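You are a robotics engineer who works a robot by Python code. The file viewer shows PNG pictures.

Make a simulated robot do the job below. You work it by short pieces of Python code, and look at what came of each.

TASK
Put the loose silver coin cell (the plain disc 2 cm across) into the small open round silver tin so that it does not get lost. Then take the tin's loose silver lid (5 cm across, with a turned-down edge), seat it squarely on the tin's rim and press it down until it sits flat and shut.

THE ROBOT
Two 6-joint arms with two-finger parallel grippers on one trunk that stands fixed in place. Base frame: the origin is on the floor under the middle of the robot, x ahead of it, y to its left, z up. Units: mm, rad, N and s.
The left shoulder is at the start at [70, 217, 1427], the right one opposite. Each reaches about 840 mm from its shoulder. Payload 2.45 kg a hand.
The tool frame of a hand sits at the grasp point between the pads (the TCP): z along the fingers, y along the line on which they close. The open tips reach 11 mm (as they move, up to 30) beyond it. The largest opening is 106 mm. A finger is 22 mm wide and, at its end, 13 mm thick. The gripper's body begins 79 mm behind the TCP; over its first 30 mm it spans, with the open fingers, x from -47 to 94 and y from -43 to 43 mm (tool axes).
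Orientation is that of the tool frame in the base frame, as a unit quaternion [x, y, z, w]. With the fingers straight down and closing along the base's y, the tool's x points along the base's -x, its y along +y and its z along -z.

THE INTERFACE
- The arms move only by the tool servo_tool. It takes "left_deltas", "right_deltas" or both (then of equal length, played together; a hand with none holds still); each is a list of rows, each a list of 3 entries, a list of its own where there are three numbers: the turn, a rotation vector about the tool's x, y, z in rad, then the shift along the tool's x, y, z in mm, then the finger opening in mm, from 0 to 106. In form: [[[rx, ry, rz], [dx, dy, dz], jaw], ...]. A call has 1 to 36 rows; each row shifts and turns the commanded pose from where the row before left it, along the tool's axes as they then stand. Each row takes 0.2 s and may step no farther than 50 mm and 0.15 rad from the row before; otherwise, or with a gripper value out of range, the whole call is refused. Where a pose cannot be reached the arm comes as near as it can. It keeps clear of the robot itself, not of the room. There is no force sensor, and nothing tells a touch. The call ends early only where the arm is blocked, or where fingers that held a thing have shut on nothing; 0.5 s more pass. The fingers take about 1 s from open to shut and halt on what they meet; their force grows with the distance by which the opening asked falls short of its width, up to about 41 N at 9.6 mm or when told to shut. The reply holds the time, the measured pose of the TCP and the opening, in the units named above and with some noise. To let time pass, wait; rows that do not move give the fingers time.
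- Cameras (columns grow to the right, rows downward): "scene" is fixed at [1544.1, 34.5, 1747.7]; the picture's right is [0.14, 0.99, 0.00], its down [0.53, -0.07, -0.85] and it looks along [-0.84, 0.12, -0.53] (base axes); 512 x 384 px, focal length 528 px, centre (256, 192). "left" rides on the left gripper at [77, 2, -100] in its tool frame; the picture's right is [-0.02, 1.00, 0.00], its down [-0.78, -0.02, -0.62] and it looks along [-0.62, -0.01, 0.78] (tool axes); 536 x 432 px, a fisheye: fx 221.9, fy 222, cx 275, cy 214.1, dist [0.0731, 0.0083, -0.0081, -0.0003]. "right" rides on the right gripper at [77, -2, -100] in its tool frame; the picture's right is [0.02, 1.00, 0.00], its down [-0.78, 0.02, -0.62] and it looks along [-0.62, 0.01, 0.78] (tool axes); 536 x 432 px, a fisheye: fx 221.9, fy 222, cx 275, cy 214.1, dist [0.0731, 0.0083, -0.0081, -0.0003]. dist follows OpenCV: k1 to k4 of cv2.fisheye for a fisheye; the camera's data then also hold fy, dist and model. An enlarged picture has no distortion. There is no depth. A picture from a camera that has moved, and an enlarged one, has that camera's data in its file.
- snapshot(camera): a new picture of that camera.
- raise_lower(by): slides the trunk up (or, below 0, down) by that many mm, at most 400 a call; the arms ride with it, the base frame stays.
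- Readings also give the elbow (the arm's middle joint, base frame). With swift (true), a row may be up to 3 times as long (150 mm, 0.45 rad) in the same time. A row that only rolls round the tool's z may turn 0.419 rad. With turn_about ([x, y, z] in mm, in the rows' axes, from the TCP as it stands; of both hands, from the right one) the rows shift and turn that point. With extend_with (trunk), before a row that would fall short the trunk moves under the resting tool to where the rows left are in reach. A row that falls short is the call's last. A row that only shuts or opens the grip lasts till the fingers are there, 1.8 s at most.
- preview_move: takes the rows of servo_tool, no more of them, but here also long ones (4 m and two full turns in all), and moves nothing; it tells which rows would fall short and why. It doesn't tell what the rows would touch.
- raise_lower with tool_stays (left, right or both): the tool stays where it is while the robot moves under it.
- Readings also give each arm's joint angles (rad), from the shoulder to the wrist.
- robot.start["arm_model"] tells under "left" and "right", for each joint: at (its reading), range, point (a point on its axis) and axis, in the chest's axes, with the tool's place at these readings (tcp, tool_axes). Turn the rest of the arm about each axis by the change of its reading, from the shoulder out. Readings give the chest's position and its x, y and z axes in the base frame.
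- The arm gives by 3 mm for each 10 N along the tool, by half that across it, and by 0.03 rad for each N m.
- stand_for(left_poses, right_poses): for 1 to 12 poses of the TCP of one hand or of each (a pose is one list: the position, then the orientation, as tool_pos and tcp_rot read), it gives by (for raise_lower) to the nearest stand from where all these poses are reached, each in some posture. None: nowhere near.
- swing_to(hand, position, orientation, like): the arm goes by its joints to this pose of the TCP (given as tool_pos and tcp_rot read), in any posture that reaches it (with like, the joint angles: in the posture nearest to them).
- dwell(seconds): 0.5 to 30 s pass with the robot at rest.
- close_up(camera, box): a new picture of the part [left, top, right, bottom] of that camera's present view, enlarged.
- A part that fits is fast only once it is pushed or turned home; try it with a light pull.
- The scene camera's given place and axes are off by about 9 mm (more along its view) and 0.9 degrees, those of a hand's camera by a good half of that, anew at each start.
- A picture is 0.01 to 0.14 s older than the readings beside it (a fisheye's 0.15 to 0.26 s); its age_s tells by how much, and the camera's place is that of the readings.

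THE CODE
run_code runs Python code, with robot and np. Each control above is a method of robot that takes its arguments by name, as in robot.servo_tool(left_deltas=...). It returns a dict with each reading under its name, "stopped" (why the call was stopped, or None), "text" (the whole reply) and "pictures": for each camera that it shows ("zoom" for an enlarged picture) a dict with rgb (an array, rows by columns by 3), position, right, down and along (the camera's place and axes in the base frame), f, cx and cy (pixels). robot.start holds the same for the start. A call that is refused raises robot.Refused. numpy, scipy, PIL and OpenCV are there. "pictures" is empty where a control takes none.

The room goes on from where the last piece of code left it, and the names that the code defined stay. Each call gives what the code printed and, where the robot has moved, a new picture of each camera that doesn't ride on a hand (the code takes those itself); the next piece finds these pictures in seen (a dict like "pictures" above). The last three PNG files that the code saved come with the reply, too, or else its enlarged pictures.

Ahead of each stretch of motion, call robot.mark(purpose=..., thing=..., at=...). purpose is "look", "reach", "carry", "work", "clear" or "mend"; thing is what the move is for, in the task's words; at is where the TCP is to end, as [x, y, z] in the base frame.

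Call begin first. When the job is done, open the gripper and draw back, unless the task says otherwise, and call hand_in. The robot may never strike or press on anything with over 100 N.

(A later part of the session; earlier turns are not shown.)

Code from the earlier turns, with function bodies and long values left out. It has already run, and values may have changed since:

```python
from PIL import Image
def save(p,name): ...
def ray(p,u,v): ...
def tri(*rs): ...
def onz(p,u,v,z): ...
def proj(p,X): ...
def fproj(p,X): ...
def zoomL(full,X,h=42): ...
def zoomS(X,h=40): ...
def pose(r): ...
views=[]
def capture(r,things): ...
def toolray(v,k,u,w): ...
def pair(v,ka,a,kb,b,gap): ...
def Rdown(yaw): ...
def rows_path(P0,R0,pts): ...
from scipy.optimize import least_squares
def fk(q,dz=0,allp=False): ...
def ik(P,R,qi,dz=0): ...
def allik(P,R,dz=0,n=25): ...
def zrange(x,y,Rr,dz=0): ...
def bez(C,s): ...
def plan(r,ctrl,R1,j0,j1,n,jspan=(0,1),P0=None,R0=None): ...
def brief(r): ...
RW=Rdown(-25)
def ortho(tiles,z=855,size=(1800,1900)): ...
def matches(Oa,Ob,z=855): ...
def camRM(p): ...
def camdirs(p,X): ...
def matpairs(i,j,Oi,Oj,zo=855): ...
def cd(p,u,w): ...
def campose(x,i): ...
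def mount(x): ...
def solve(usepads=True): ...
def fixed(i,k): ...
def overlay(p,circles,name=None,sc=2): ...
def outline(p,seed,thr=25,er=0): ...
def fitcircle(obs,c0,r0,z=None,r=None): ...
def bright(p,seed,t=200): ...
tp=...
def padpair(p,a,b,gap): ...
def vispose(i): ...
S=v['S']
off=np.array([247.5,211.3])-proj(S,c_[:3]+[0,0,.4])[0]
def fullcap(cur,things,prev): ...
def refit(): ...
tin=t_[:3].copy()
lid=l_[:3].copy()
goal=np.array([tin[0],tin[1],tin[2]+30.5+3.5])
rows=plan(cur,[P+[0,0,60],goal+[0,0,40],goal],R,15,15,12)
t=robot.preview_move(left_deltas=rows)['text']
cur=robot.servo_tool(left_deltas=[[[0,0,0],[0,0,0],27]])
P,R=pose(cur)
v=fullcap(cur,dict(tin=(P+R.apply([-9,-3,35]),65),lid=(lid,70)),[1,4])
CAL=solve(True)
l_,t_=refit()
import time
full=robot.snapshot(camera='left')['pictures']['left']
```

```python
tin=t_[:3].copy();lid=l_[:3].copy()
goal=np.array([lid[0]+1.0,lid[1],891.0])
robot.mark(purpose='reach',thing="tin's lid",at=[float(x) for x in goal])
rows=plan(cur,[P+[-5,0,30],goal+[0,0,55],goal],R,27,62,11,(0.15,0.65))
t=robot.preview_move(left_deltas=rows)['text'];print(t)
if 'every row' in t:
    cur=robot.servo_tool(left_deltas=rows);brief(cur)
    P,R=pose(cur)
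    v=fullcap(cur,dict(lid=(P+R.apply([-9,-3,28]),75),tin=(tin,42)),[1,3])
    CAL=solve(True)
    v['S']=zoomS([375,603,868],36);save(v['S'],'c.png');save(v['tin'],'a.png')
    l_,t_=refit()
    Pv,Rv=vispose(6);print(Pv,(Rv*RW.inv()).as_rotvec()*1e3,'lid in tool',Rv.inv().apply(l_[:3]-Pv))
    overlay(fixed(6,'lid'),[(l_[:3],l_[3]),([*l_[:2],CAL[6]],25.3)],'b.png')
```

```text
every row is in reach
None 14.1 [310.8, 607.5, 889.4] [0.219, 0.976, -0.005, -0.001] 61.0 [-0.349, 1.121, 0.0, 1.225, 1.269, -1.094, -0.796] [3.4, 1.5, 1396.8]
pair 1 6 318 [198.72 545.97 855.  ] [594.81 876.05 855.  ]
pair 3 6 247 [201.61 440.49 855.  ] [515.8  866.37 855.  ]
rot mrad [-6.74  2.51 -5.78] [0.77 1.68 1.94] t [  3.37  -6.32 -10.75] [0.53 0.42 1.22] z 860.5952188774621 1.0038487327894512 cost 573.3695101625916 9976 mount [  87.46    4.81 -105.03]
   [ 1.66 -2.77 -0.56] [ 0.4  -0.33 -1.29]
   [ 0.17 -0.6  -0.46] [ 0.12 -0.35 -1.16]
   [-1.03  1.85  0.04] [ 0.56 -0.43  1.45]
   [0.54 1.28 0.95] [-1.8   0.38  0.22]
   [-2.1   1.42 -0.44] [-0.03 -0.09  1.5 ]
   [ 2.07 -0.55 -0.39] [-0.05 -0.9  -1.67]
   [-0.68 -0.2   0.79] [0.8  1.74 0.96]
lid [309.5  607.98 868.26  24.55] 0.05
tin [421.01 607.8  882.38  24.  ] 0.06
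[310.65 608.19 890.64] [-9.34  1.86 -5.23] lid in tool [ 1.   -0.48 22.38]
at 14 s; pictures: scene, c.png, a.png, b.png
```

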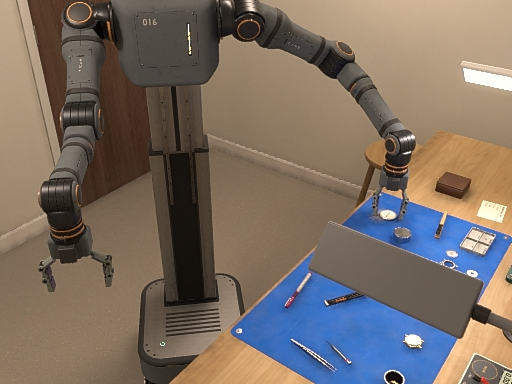

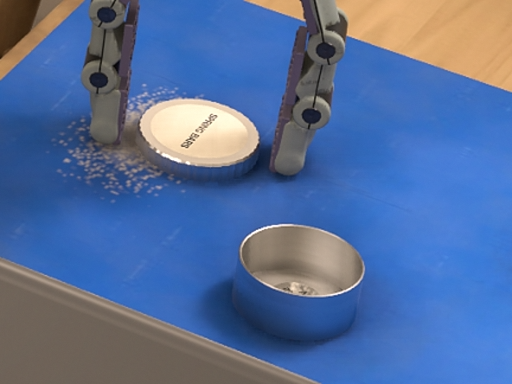

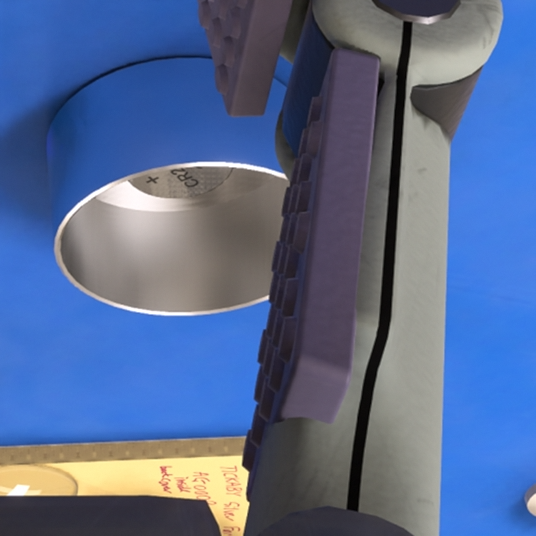

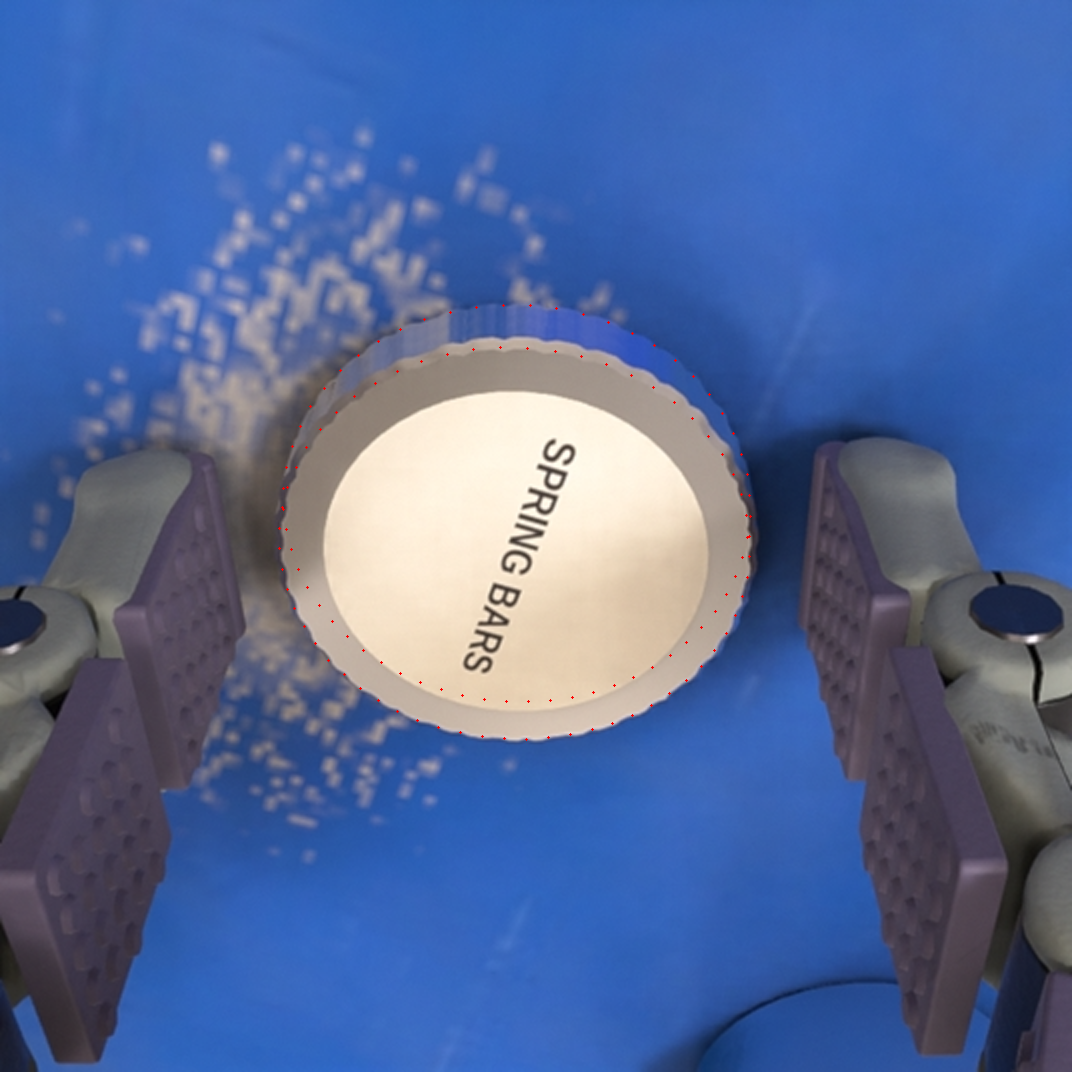

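```python
full=v['full']
v['tin2']=zoomL(full,[tin[0]+12,tin[1]-4,862],18)
a=overlay(fixed(6,'tin2'),[(t_[:3],t_[3]),([*t_[:2],CAL[6]+0.8],23.2)],'a.png')
overlay(fixed(6,'tin'),[(t_[:3],t_[3]),([*t_[:2],CAL[6]],24)],'c.png')
ST=zoomS([429,602,866],16);Image.fromarray(ST['rgb']).resize((1024,768),Image.LANCZOS).save('b.png')
```

```text
at 14 s; pictures: a.png, c.png, b.png
```

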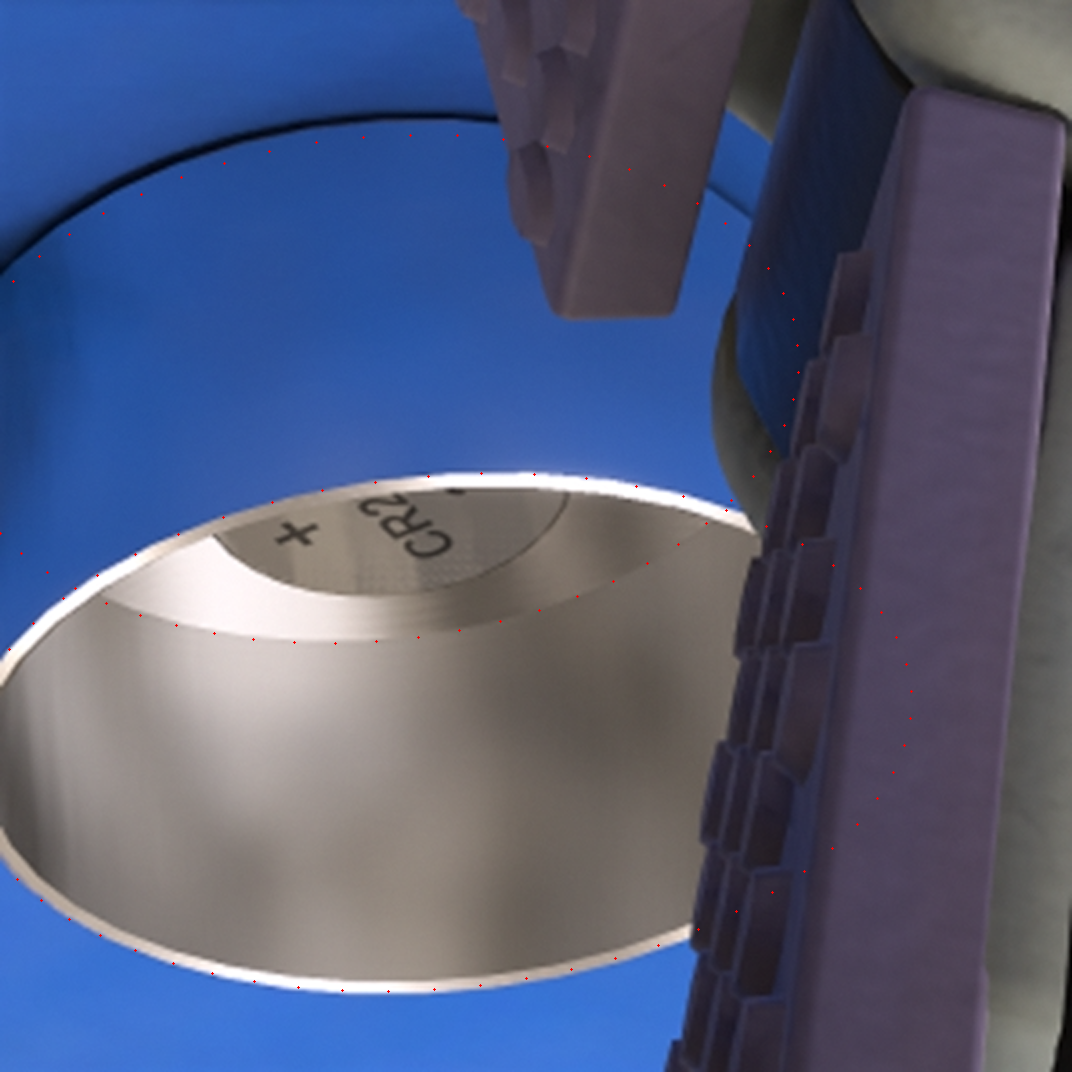

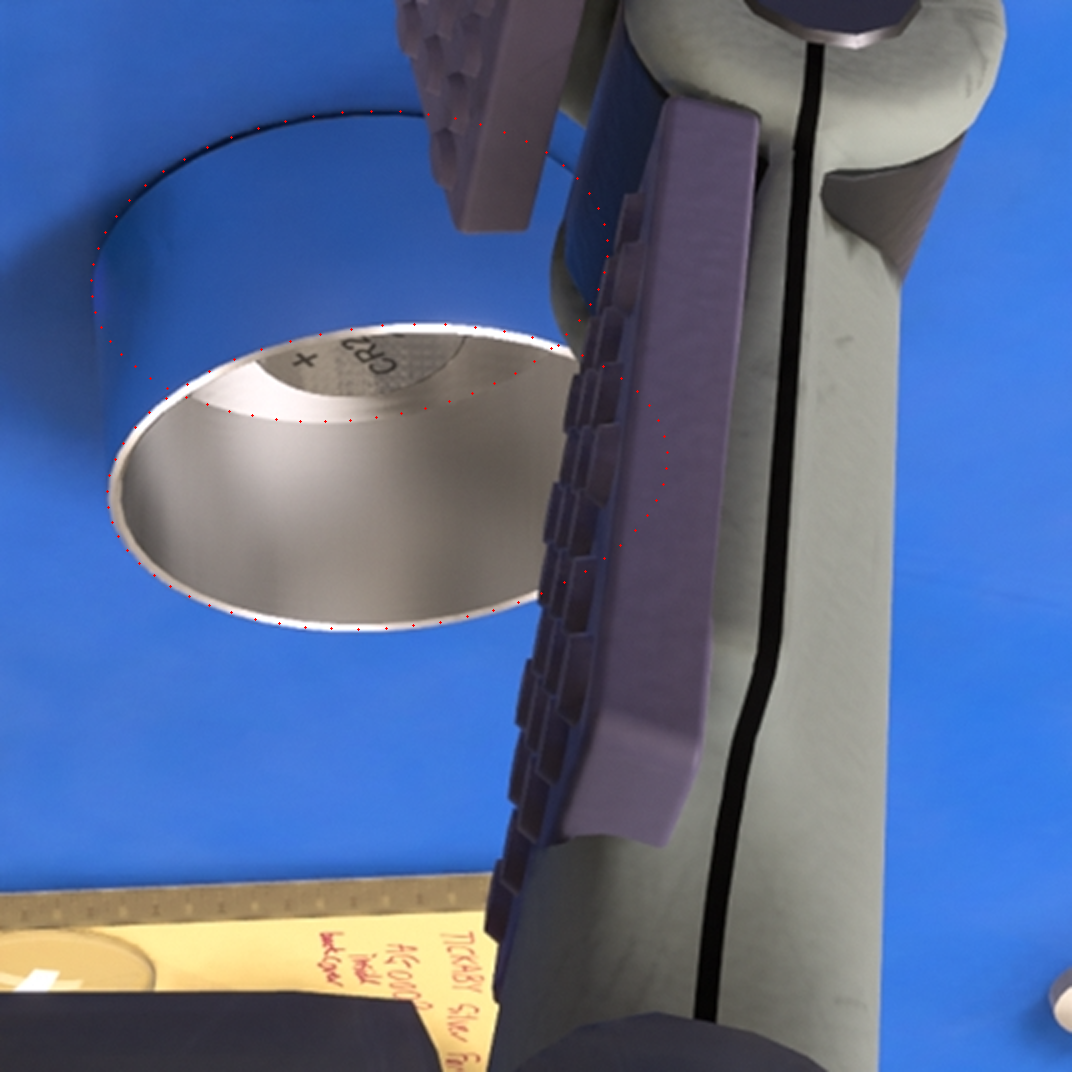

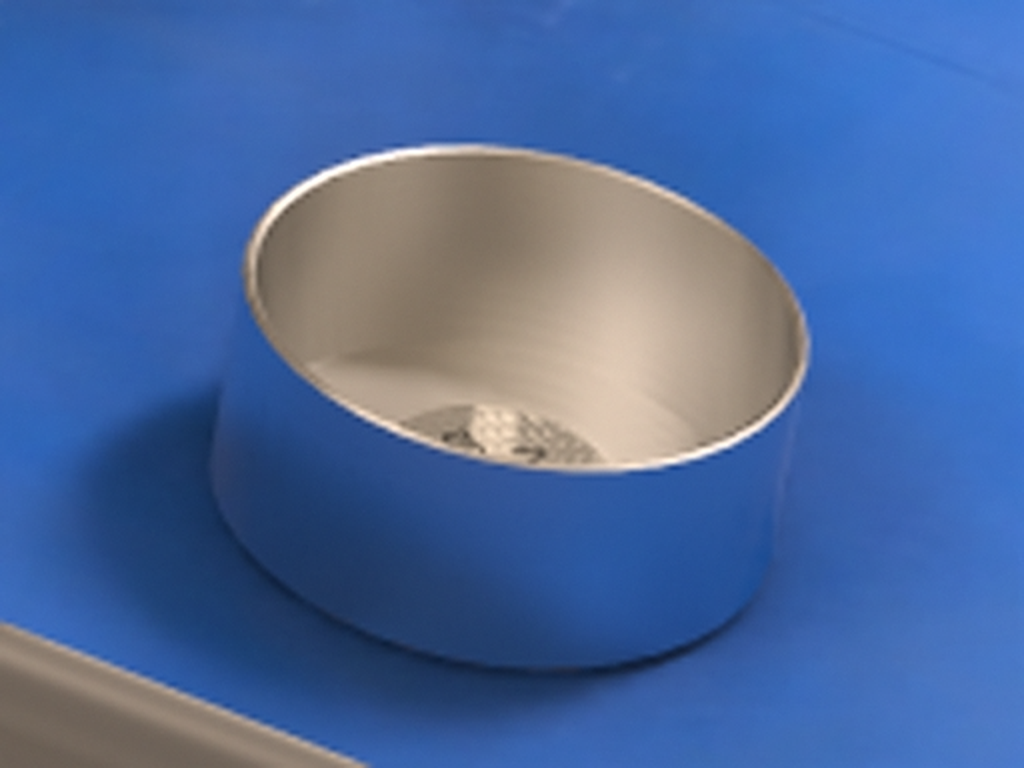

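```python
def scenefix(Sp,off):
    q=dict(Sp);k=Sp['f']/S['f'];q['cx']=Sp['cx']+off[0]*k;q['cy']=Sp['cy']+off[1]*k;return q
rimpts=outline(ST,(260,150))
def f(x):
    q=scenefix(ST,x);return [np.linalg.norm(onz(q,u,w,t_[2])[:2]-t_[:2])-x[2] for u,w in rimpts]
s=least_squares(f,[*off,24]);offT=s.x[:2];print(s.x,np.abs(s.fun).max())
ha=np.array([(216,537),(250,568),(300,589),(360,597),(430,590),(490,570),(540,535),(568,495)])/2
sa=np.array([(398,421),(430,408),(470,403),(520,409),(560,424),(590,445),(600,460)])/2
print(fitcircle([(fixed(6,'tin2'),ha),(scenefix(ST,offT),sa)],[425,608,864],10),fitcircle([(fixed(6,'tin2'),ha),(scenefix(ST,offT),sa)],[425,608,864],10,r=9.7),CAL[6])
Sx=scenefix(v['S'],offT)
for a,b in [((122,314),(117,143)),((399,309),(271,172))]:
    X,e=tri(ray(fixed(6,'lid'),*a),ray(Sx,*b));print(X,e,Rv.inv().apply(X-Pv),'above mat',X[2]-CAL[6])
```

```text
[-18.03  32.98  23.96] 0.2716643799478433
(array([422.65, 607.32, 865.98,   9.75]), 0.04) (array([422.64, 607.32, 866.02,   9.7 ]), 0.05) 860.5952188774621
[306.75 574.88 863.8 ] [0.1, 0.1] [-10.65 -31.53  27.16] above mat 3.200109012605253
[333.85 631.57 862.29] [0.3, 0.3] [-10.92  31.31  28.08] above mat 1.6961002846248903
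at 14 s; pictures: none, as the robot has not moved
```

```python
robot.mark(purpose='reach',thing="tin's lid",at=[309.8,608,890.6])
cur=robot.servo_tool(left_deltas=[[[0,0,0],[0.7,-0.3,0],54],[[0,0,0],[0,0,0],39],[[0,0,0],[0,0,0],39]]);brief(cur)
P,R=pose(cur)
v=fullcap(cur,dict(lid=(P+R.apply([-9,-3,28]),65),tin=(tin,42)),[1,6])
CAL=solve(True)
v['S']=zoomS([375,603,868],36);save(v['S'],'c.png')
l_,t_=refit()
Pv,Rv=vispose(7);print(Pv,(Rv*RW.inv()).as_rotvec()*1e3,'lid in tool',Rv.inv().apply(l_[:3]-Pv))
overlay(fixed(7,'lid'),[(l_[:3],l_[3]),([*l_[:2],CAL[6]],25.3)],'b.png')
```

```text
None 15.7 [309.9, 607.2, 890.5] [0.219, 0.976, -0.001, 0.001] 50.3 [-0.367, 1.131, 0.0, 1.239, 1.274, -1.079, -0.784] [3.0, 1.5, 1396.8]
pair 1 7 252 [198.72 452.96 855.  ] [549.2  876.05 855.  ]
pair 6 7 470 [199.33 453.07 855.  ] [604.67 875.55 855.  ]
rot mrad [-6.66  2.47 -5.72] [0.72 1.62 1.88] t [  3.34  -6.28 -10.51] [0.52 0.42 1.21] z 860.763431374359 1.0001255054249112 cost 676.055370376362 11426 mount [  87.27    4.82 -104.82]
   [ 1.64 -2.82 -0.48] [ 0.35 -0.17 -1.33]
   [ 0.09 -0.65 -0.41] [ 0.16 -0.4  -1.07]
   [-1.11  1.76  0.1 ] [ 0.6 -0.5  1.6]
   [0.46 1.15 1.03] [-1.77  0.31  0.38]
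   [-2.16  1.37 -0.38] [-0.1  -0.08  1.63]
   [ 2.   -0.6  -0.32] [-0.11 -0.89 -1.53]
   [-0.83 -0.72  0.9 ] [0.82 1.75 1.07]
   [ 0.57  0.79 -0.43] [ 0.06 -0.02 -0.75]
lid [309.62 607.93 868.42  24.52] 0.05
tin [421.   607.75 882.52  23.97] 0.06
[310.19 607.51 889.43] [-1.9  -1.61 -5.51] lid in tool [ 0.74  0.15 21.02]
at 16 s; pictures: scene, c.png, b.png
```

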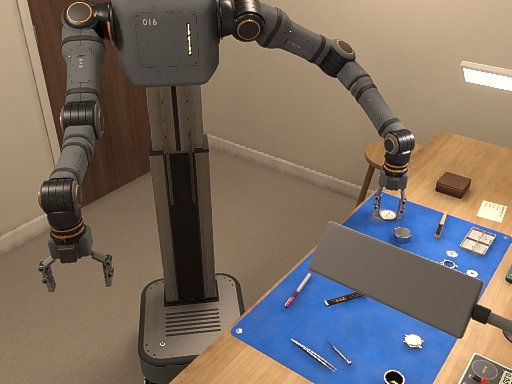

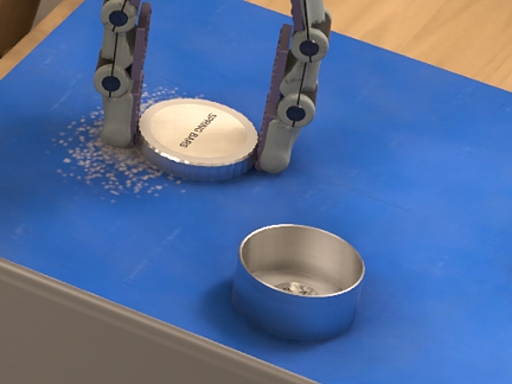

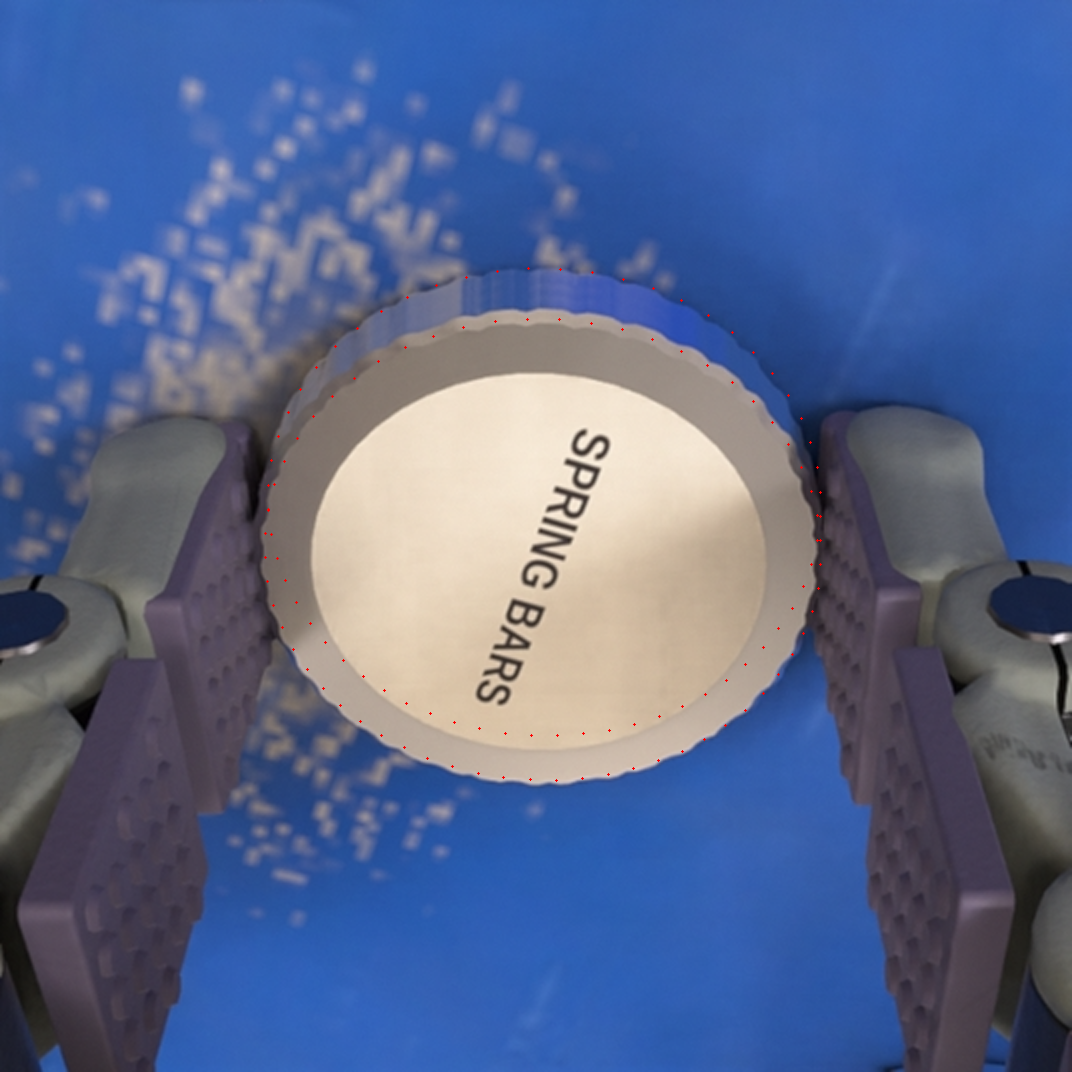

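```python
from scipy.ndimage import map_coordinates,gaussian_filter
def edgepts(p,c,r,span=1.2,angs=None,ch=0,sign=-1):
    g=gaussian_filter(p['rgb'][...,ch].astype(float),0.8);out=[]
    if angs is None: angs=np.arange(0,360,6)
    rs=np.linspace(r-span,r+span,81)
    for a in np.radians(angs):
        uv=proj(p,np.array(c)+np.outer(rs,[np.cos(a),np.sin(a),0]))
        d=np.gradient(map_coordinates(g,[uv[:,1],uv[:,0]],order=3))
        k=np.argmax(np.abs(d) if sign==0 else sign*d);out.append(uv[k])
    return np.array(out)
obs=[]
for i in (1,2,3,4,6):
    p=fixed(i,'lid');obs.append((p,edgepts(p,[*l_[:2],868.8],20.3,sign=0)))
lab,e=fitcircle(obs,[*l_[:2],868.8],20.3);print('label',lab,e)
p=fixed(7,'lid');LP7=edgepts(p,lab[:3],lab[3]);lab7,e=fitcircle([(p,LP7)],lab[:3],lab[3],r=lab[3]);print(lab7,e)
LIDT=Rv.inv().apply(lab7[:3]-Pv);print('lid top in tool',LIDT)
d=np.array([t_[0]-lab7[0],t_[1]-lab7[1],t_[2]-CAL[6]+5.5]);print(d)
goal=P+d
robot.mark(purpose='carry',thing="tin's lid",at=[float(x) for x in goal])
rows=plan(cur,[P+[0,0,58],goal+[0,0,32],goal],R,39,39,12)
t=robot.preview_move(left_deltas=rows)['text'];print(t)
if 'every row' in t:
    cur=robot.servo_tool(left_deltas=rows);brief(cur)
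    P,R=pose(cur)
    v=fullcap(cur,dict(lid=(P+R.apply([-9,-3,33]),65),pw=(lid+[0,-20,0],60)),[1,4])
    CAL=solve(True)
    v['S']=zoomS([429,602,878],24);save(v['S'],'c.png')
    l_,t_=refit()
    Pv,Rv=vispose(8);print(Pv,(Rv*RW.inv()).as_rotvec()*1e3,'lid',Pv+Rv.apply(LIDT))
    overlay(fixed(8,'lid'),[(Pv+Rv.apply(LIDT),lab[3]),(t_[:3],24),([*t_[:2],CAL[6]],24)],'b.png')
```

```text
label [309.62 607.96 868.46  20.07] 0.09
[309.6  607.46 868.7   20.07] 0.02
lid top in tool [ 0.56 -0.28 20.74]
[111.4    0.28  27.25]
every row is in reach
None 18.5 [420.9, 609.5, 918.6] [0.219, 0.976, -0.002, 0.002] 50.3 [0.276, 0.848, 0.0, 0.899, 0.827, -1.382, -0.937] [3.9, 1.4, 1396.8]
pair 1 8 441 [255.26 470.48 855.  ] [503.37 879.97 855.  ]
pair 4 8 623 [244.58 451.51 855.  ] [619.98 883.09 855.  ]
rot mrad [-6.72  1.41 -4.85] [0.68 1.55 1.81] t [  3.79  -6.11 -10.47] [0.52 0.42 1.2 ] z 860.9755763386157 0.9936707498763538 cost 824.1118721798357 13560 mount [  87.15    5.07 -104.73]
   [ 1.91 -2.73 -0.44] [ 0.03 -0.02 -1.81]
   [ 0.34 -0.76 -0.35] [ 0.05 -0.55 -1.34]
   [-0.86  1.68  0.15] [ 0.52 -0.66  1.45]
   [0.71 1.07 1.08] [-1.84  0.14  0.24]
   [-1.86  1.29 -0.37] [-0.44 -0.25  1.45]
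   [ 2.3  -0.68 -0.3 ] [-0.45 -1.05 -1.71]
   [-0.56 -0.79  0.96] [0.7  1.74 0.94]
   [ 0.83  0.72 -0.37] [-0.06 -0.02 -0.88]
   [-1.89  0.41 -0.23] [1.48 0.65 1.66]
lid [309.65 608.24 868.61  24.48] 0.05
tin [420.81 607.91 882.69  23.92] 0.06
[421.22 608.85 918.79] [-5.43 -1.93 -4.52] lid [420.63 608.73 898.05]
at 18 s; pictures: scene, c.png, b.png
```

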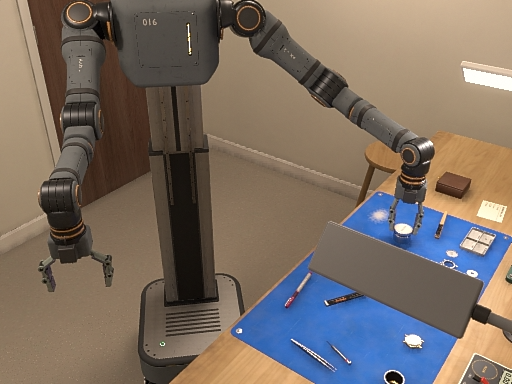

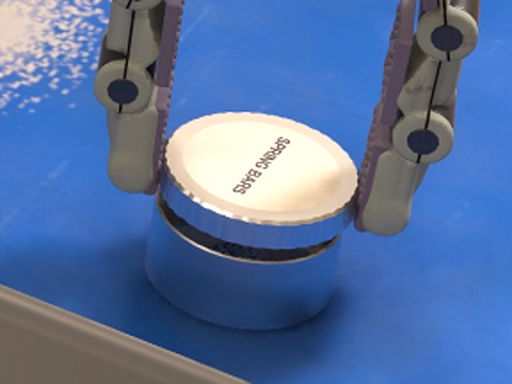

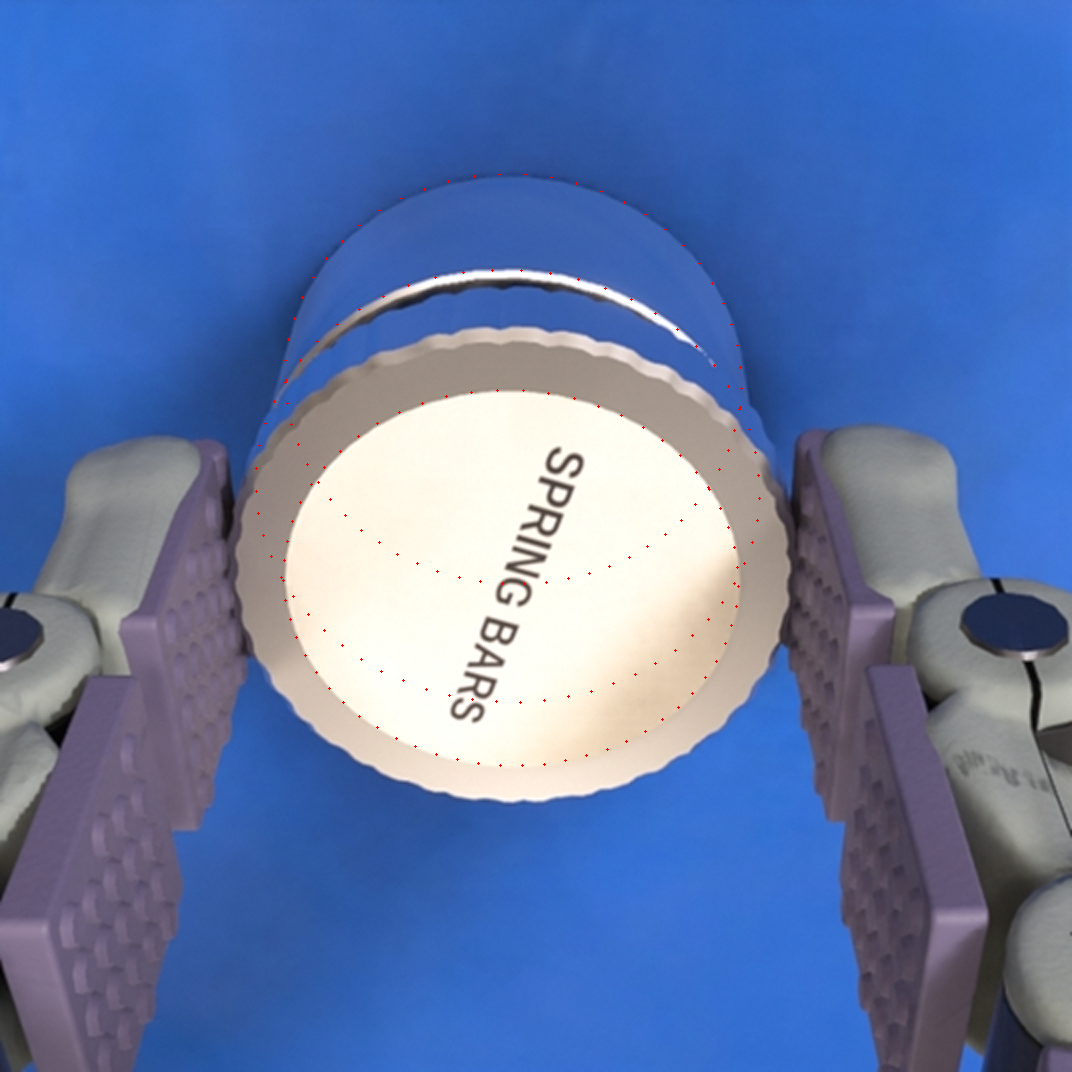

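```python
def scene_off():
    def f(x):
        q=scenefix(ST,x);return [np.linalg.norm(onz(q,u,w,t_[2])[:2]-t_[:2])-x[2] for u,w in rimpts]
    return least_squares(f,[*offT,24]).x[:2]
def measure(i):
    v=views[i];Pv,Rv=vispose(i);c=Pv+Rv.apply(LIDT);p=fixed(i,'lid');Sx=scenefix(v['S'],scene_off())
    hp=edgepts(p,c,20.05,span=1.5,sign=-1)
    c1,e1=fitcircle([(p,hp)],c,20.05,r=20.05)
    sp=edgepts(Sx,c1[:3],20.05,span=1.5,sign=0,ch=1)
    c2,e2=fitcircle([(p,hp),(Sx,sp)],c,20.05)
    ang=np.arange(110,205,4)
    tb,e3=fitcircle([(p,edgepts(p,[*t_[:2],CAL[6]],24,span=1.2,angs=ang,ch=2,sign=1))],t_[:3],24,z=CAL[6],r=t_[3])
    print('tcp',Pv,'tilt',(Rv*RW.inv()).as_rotvec()*1e3)
    print('lid pred',c,'hand',c1,e1,'both',c2,e2);print('tin',t_,'base now',tb,e3,'lid-tin',c2[:3]-t_[:3],'lid in tool',Rv.inv().apply(c2[:3]-Pv))
    overlay(Sx,[(c2[:3],c2[3]),(t_[:3],24),([*t_[:2],CAL[6]],24)],'c.png')
    return c2
c2=measure(8)
p=fixed(8,'lid');print(fitcircle([(p,edgepts(p,t_[:3],24,span=0.8,angs=np.arange(115,200,4),sign=-1))],t_[:3],24,z=t_[2],r=t_[3]))
```

```text
tcp [421.22 608.85 918.79] tilt [-5.43 -1.93 -4.52]
lid pred [420.63 608.73 898.05] hand [420.6  608.88 898.3   20.05] 0.03 both [420.29 608.96 898.75  20.03] 0.23
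tin [420.81 607.91 882.69  23.92] base now [420.37 608.31 860.98  23.92] 0.08 lid-tin [-0.52  1.05 16.07] lid in tool [ 0.97 -0.21 20.04]
(array([420.69, 608.06, 882.69,  23.92]), 0.01)
at 18 s; pictures: c.png
```

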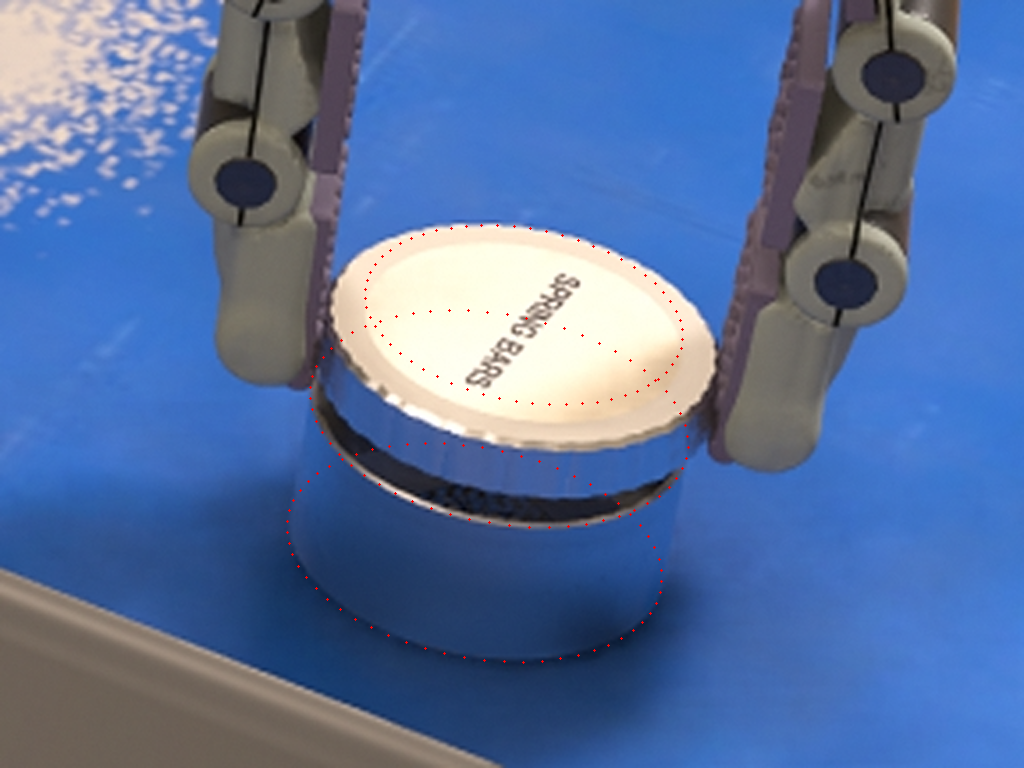

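```python
def measure(i):
    v=views[i];Pv,Rv=vispose(i);c=Pv+Rv.apply(LIDT);p=fixed(i,'lid');Sx=scenefix(v['S'],scene_off())
    hp=edgepts(p,c,20.05,span=2.5,sign=-1)
    c1,e1=fitcircle([(p,hp)],c,20.05,r=20.05)
    ang=np.arange(110,205,4)
    tb,e3=fitcircle([(p,edgepts(p,[*t_[:2],CAL[6]],24,span=1.2,angs=ang,ch=2,sign=1))],t_[:3],24,z=CAL[6],r=t_[3]+0.3)
    print('tcp',Pv,'tilt',(Rv*RW.inv()).as_rotvec()*1e3)
    print('lid pred',c,'hand',c1,e1);print('tin',t_,'base now',tb,e3,'lid-tin',c1[:3]-t_[:3],'lid in tool',Rv.inv().apply(c1[:3]-Pv))
    overlay(Sx,[(c1[:3],c1[3]),(t_[:3],24),([*t_[:2],CAL[6]],24)],'c.png')
    overlay(p,[(c1[:3],c1[3]),(t_[:3],24),([*t_[:2],CAL[6]],24)],'b.png')
    return c1
def settle_measure(dw=True):
    global cur,P,R,v,CAL,l_,t_
    if dw: cur=robot.dwell(seconds=0.5);brief(cur)
    P,R=pose(cur)
    v=fullcap(cur,dict(lid=(P+R.apply([-9,-3,33]),65),pw=(lid+[0,-20,0],60)),[5])
    CAL=solve(True)
    v['S']=zoomS([429,602,878],24)
    l_,t_=refit()
    return measure(len(views)-1)
c1=settle_measure()
```

```text
None 19.0 [421.2, 609.3, 918.6] [0.219, 0.976, -0.002, 0.002] 50.3 [0.276, 0.848, 0.0, 0.899, 0.827, -1.382, -0.937] [4.2, 1.3, 1396.4]
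pair 5 9 510 [241.54 435.5  855.  ] [617.79 771.34 855.  ]
rot mrad [-6.84  0.6  -3.94] [0.65 1.51 1.76] t [  4.14  -5.98 -10.51] [0.51 0.42 1.2 ] z 861.3456665201979 0.988889759829522 cost 885.8956795452714 14586 mount [  87.12    5.25 -104.68]
   [ 1.96 -2.59 -0.33] [-0.22  0.07 -1.96]
   [ 0.44 -0.68 -0.25] [-0.01 -0.66 -1.35]
   [-0.77  1.77  0.25] [ 0.48 -0.78  1.53]
   [0.8  1.15 1.17] [-1.89  0.02  0.32]
   [-1.75  1.39 -0.27] [-0.68 -0.39  1.49]
   [ 2.42 -0.59 -0.19] [-0.69 -1.19 -1.66]
   [-0.46 -0.69  1.05] [0.61 1.72 1.02]
   [ 0.93  0.8  -0.28] [-0.15 -0.03 -0.79]
   [-1.79  0.51 -0.13] [1.24 0.52 1.71]
   [-0.7  -0.97 -0.79] [ 1.3   0.74 -0.3 ]
lid [309.63 608.47 868.97  24.44] 0.05
tin [420.64 608.02 883.03  23.89] 0.06
tcp [421.55 608.94 916.98] tilt [-4.31 -3.99 -4.97]
lid pred [421.01 608.84 896.24] hand [421.03 609.08 896.48  20.05] 0.04
tin [420.64 608.02 883.03  23.89] base now [420.52 608.24 861.35  24.19] 0.06 lid-tin [ 0.39  1.05 13.45] lid in tool [ 0.64 -0.05 20.5 ]
at 19 s; pictures: scene, c.png, b.png
```

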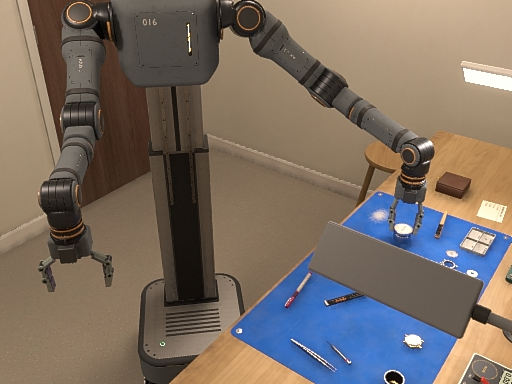

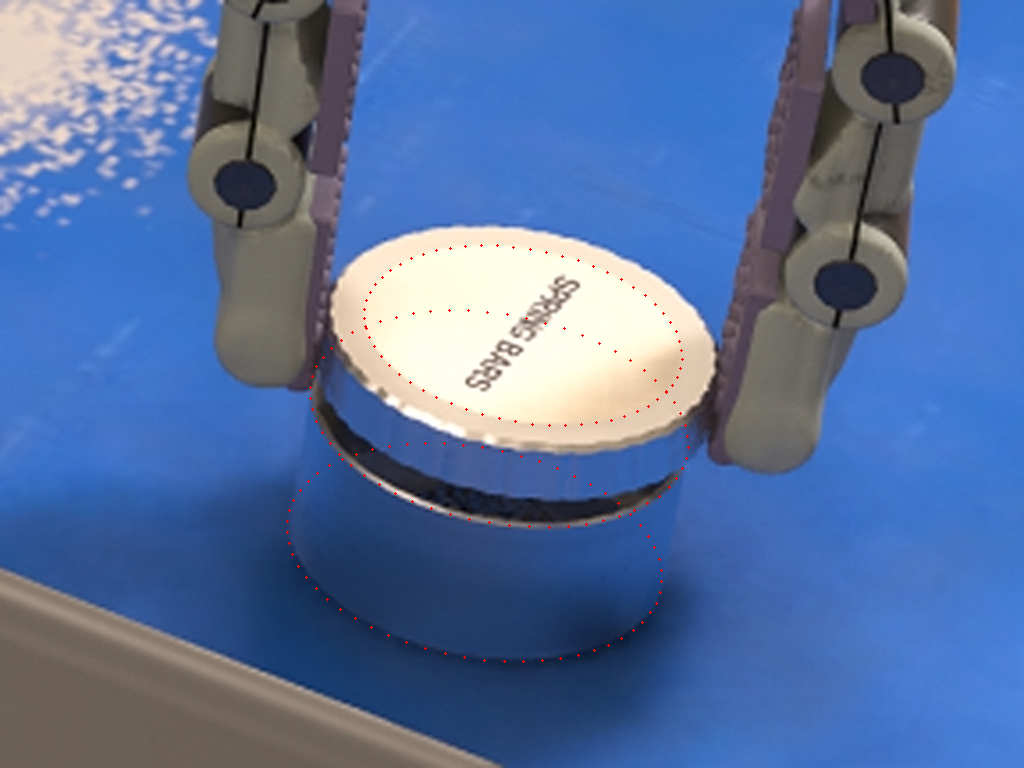

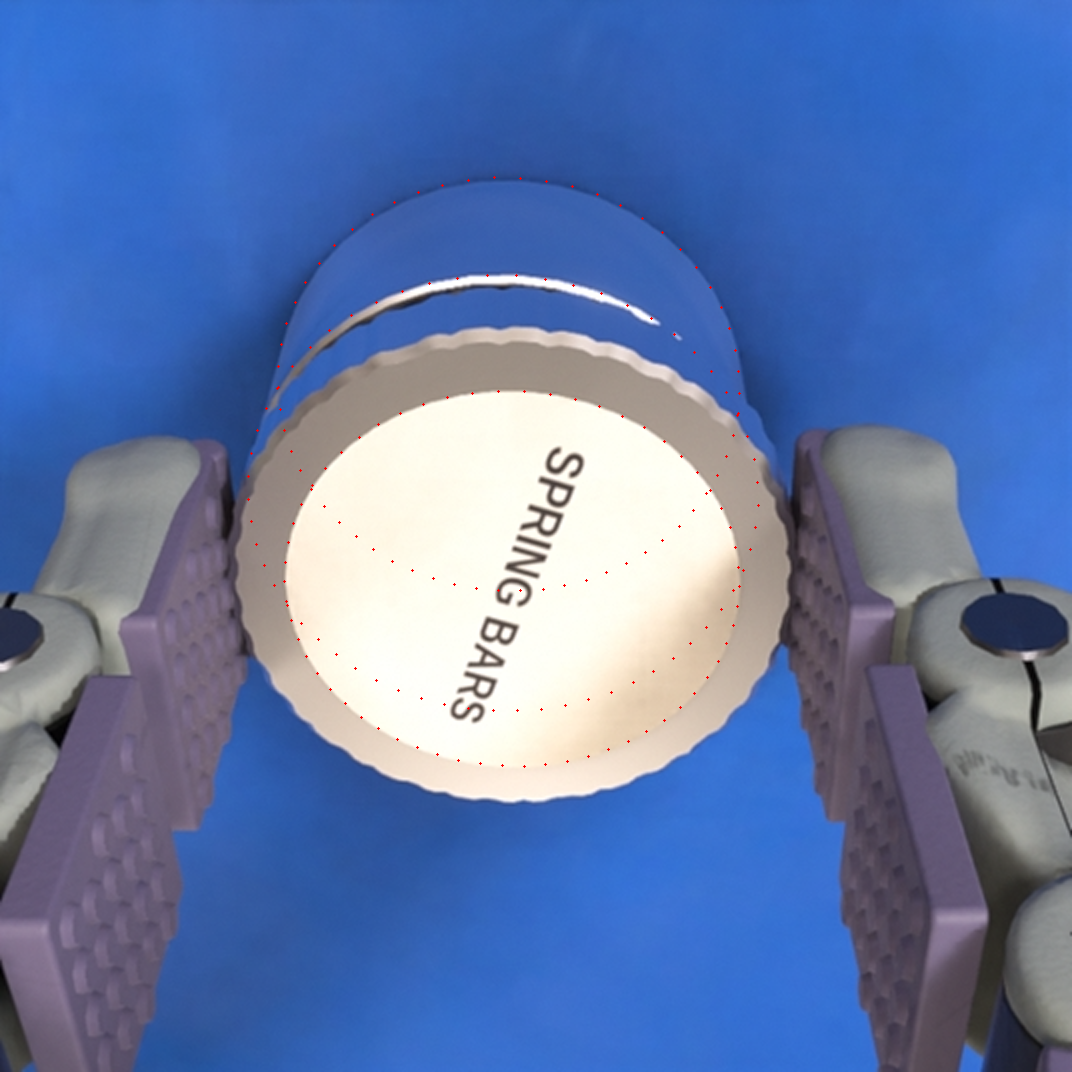

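```python
def nudge(d,j,fr,hold=1):
    dt=R.inv().apply(d)
    rows=[[[0,0,0],[float(x*k) for x in dt],j] for k in fr]+[[[0,0,0],[0,0,0],j]]*hold
    r=robot.servo_tool(left_deltas=rows);brief(r);return r
robot.mark(purpose='carry',thing="tin's lid",at=[421.1,607.9,913])
cur=nudge([-0.45,-1.0,-4.0],39,[0.6,0.4])
c1=settle_measure(False)
```

```text
None 19.9 [421.0, 607.0, 914.4] [0.219, 0.976, -0.001, 0.002] 50.3 [0.271, 0.843, 0.0, 0.897, 0.826, -1.374, -0.937] [4.1, 1.3, 1396.4]
pair 5 10 570 [241.54 439.89 855.  ] [612.66 857.06 855.  ]
rot mrad [-6.8   0.8  -4.07] [0.63 1.47 1.71] t [  3.99  -5.83 -10.7 ] [0.5  0.42 1.19] z 861.5059695402157 0.9851813016601191 cost 962.8728559092584 15732 mount [  87.14    5.21 -104.7 ]
   [ 1.88 -2.62 -0.37] [-0.12  0.02 -1.95]
   [ 0.35 -0.68 -0.29] [ 0.09 -0.66 -1.37]
   [-0.85  1.77  0.2 ] [ 0.58 -0.78  1.48]
   [0.72 1.15 1.13] [-1.79  0.02  0.27]
   [-1.85  1.39 -0.31] [-0.54 -0.38  1.46]
   [ 2.32 -0.58 -0.24] [-0.55 -1.19 -1.7 ]
   [-0.55 -0.7   1.01] [0.71 1.7  0.98]
   [ 0.84  0.8  -0.32] [-0.05 -0.05 -0.84]
   [-1.88  0.51 -0.17] [1.38 0.52 1.67]
   [-0.8  -0.97 -0.83] [ 1.44  0.74 -0.34]
   [0.85 0.06 0.37] [-1.14  0.05  0.33]
lid [309.69 608.33 869.14  24.45] 0.05
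tin [420.74 607.9  883.19  23.9 ] 0.06
tcp [420.19 607.99 912.43] tilt [-3.23 -3.13 -4.96]
lid pred [419.64 607.91 891.69] hand [419.63 608.12 891.93  20.05] 0.04
tin [420.74 607.9  883.19  23.9 ] base now [420.63 608.15 861.51  24.2 ] 0.08 lid-tin [-1.11  0.22  8.73] lid in tool [ 0.65 -0.09 20.5 ]
at 20 s; pictures: scene, c.png, b.png
```

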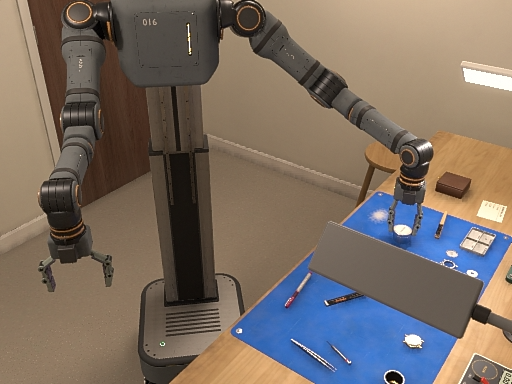

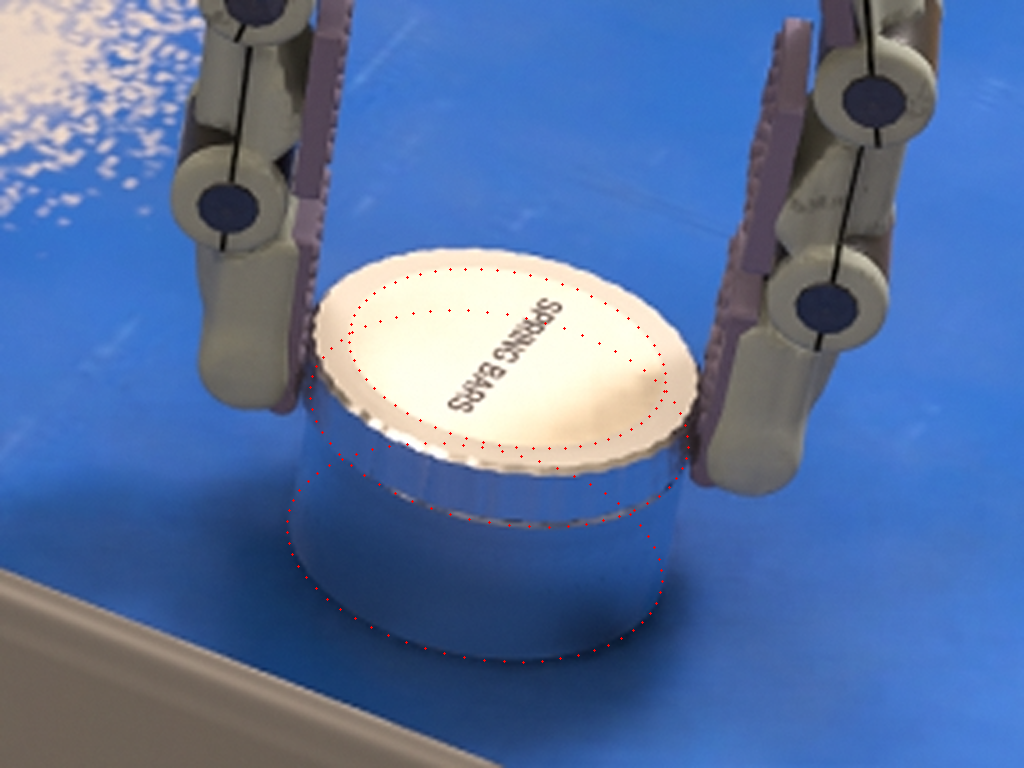

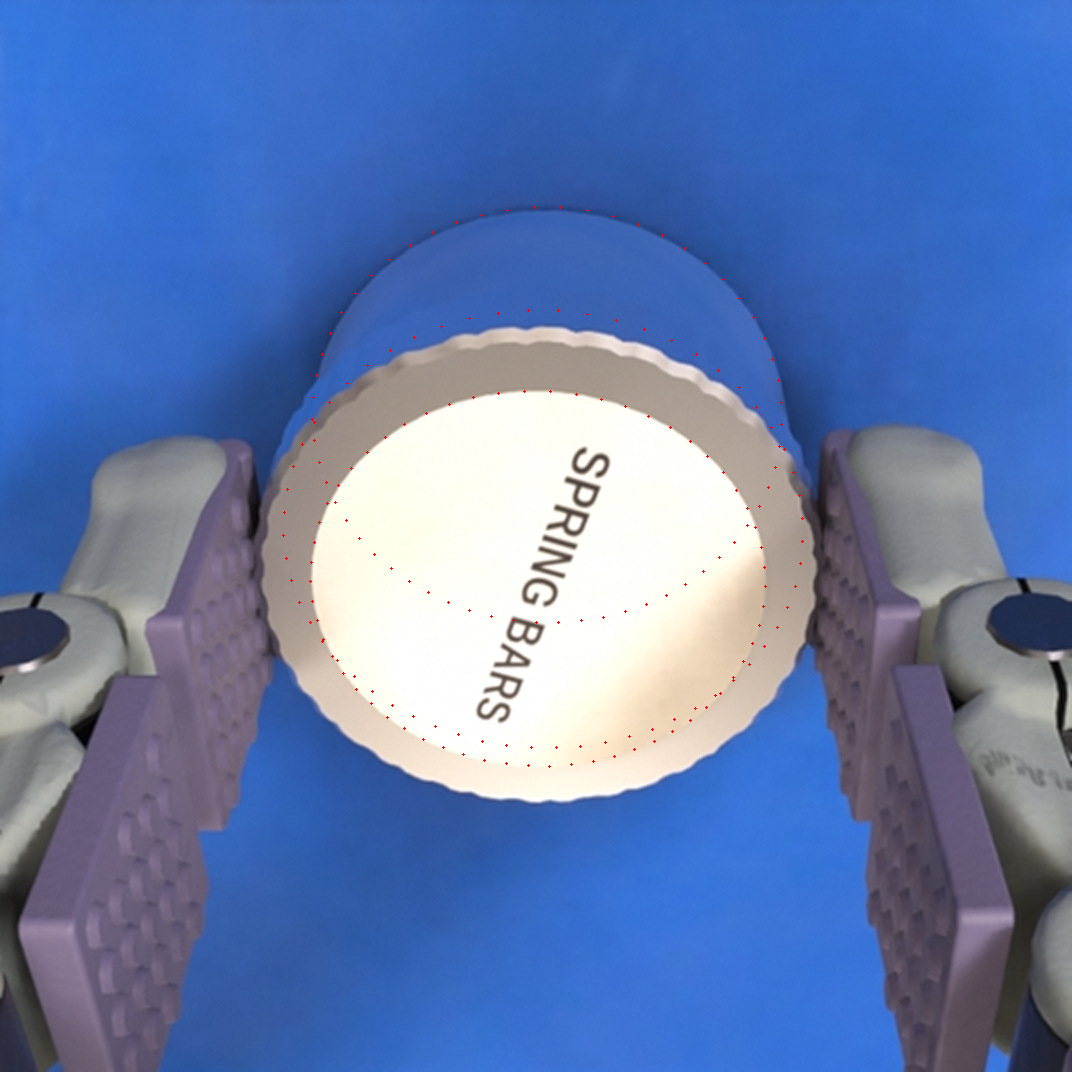

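```python
robot.mark(purpose='carry',thing="tin's lid",at=[421.2,607.9,912.4])
cur=nudge([0.9,-0.1,0],39,[1.0])
c1=settle_measure(False)
```

```text
None 20.5 [421.8, 607.7, 913.5] [0.219, 0.976, -0.002, 0.002] 50.3 [0.279, 0.84, 0.0, 0.888, 0.82, -1.375, -0.941] [4.1, 1.3, 1396.4]
pair 5 11 593 [241.54 435.5  855.  ] [609.23 882.94 855.  ]
rot mrad [-6.89  1.05 -4.13] [0.6  1.44 1.68] t [  3.97  -5.8  -10.58] [0.5  0.41 1.19] z 861.5289157801225 0.9821329573930105 cost 1037.8864738247544 16924 mount [  87.09    5.14 -104.64]
   [ 1.74 -2.53 -0.33] [-0.04  0.05 -1.92]
   [ 0.25 -0.53 -0.26] [ 0.15 -0.66 -1.32]
   [-0.95  1.91  0.24] [ 0.63 -0.78  1.55]
   [0.62 1.29 1.17] [-1.73  0.02  0.34]
   [-1.94  1.54 -0.27] [-0.48 -0.35  1.52]
   [ 2.22 -0.42 -0.2 ] [-0.49 -1.15 -1.63]
   [-0.65 -0.56  1.05] [0.79 1.71 1.04]
   [ 0.74  0.94 -0.28] [ 0.03 -0.05 -0.77]
   [-1.98  0.66 -0.13] [1.44 0.55 1.74]
   [-0.9  -0.81 -0.8 ] [ 1.5   0.78 -0.27]
   [0.75 0.22 0.4 ] [-1.08  0.09  0.4 ]
   [ 0.98 -1.64 -0.44] [-0.71 -0.21 -0.67]
lid [309.84 608.29 869.16  24.45] 0.05
tin [420.87 607.89 883.21  23.89] 0.06
tcp [420.56 607.41 912.98] tilt [-3.63 -3.76 -4.68]
lid pred [420.01 607.33 892.24] hand [419.97 607.55 892.59  20.05] 0.04
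tin [420.87 607.89 883.21  23.89] base now [420.79 608.17 861.53  24.19] 0.07 lid-tin [-0.89 -0.34  9.38] lid in tool [ 0.68 -0.09 20.39]
at 20 s; pictures: scene, c.png, b.png
```

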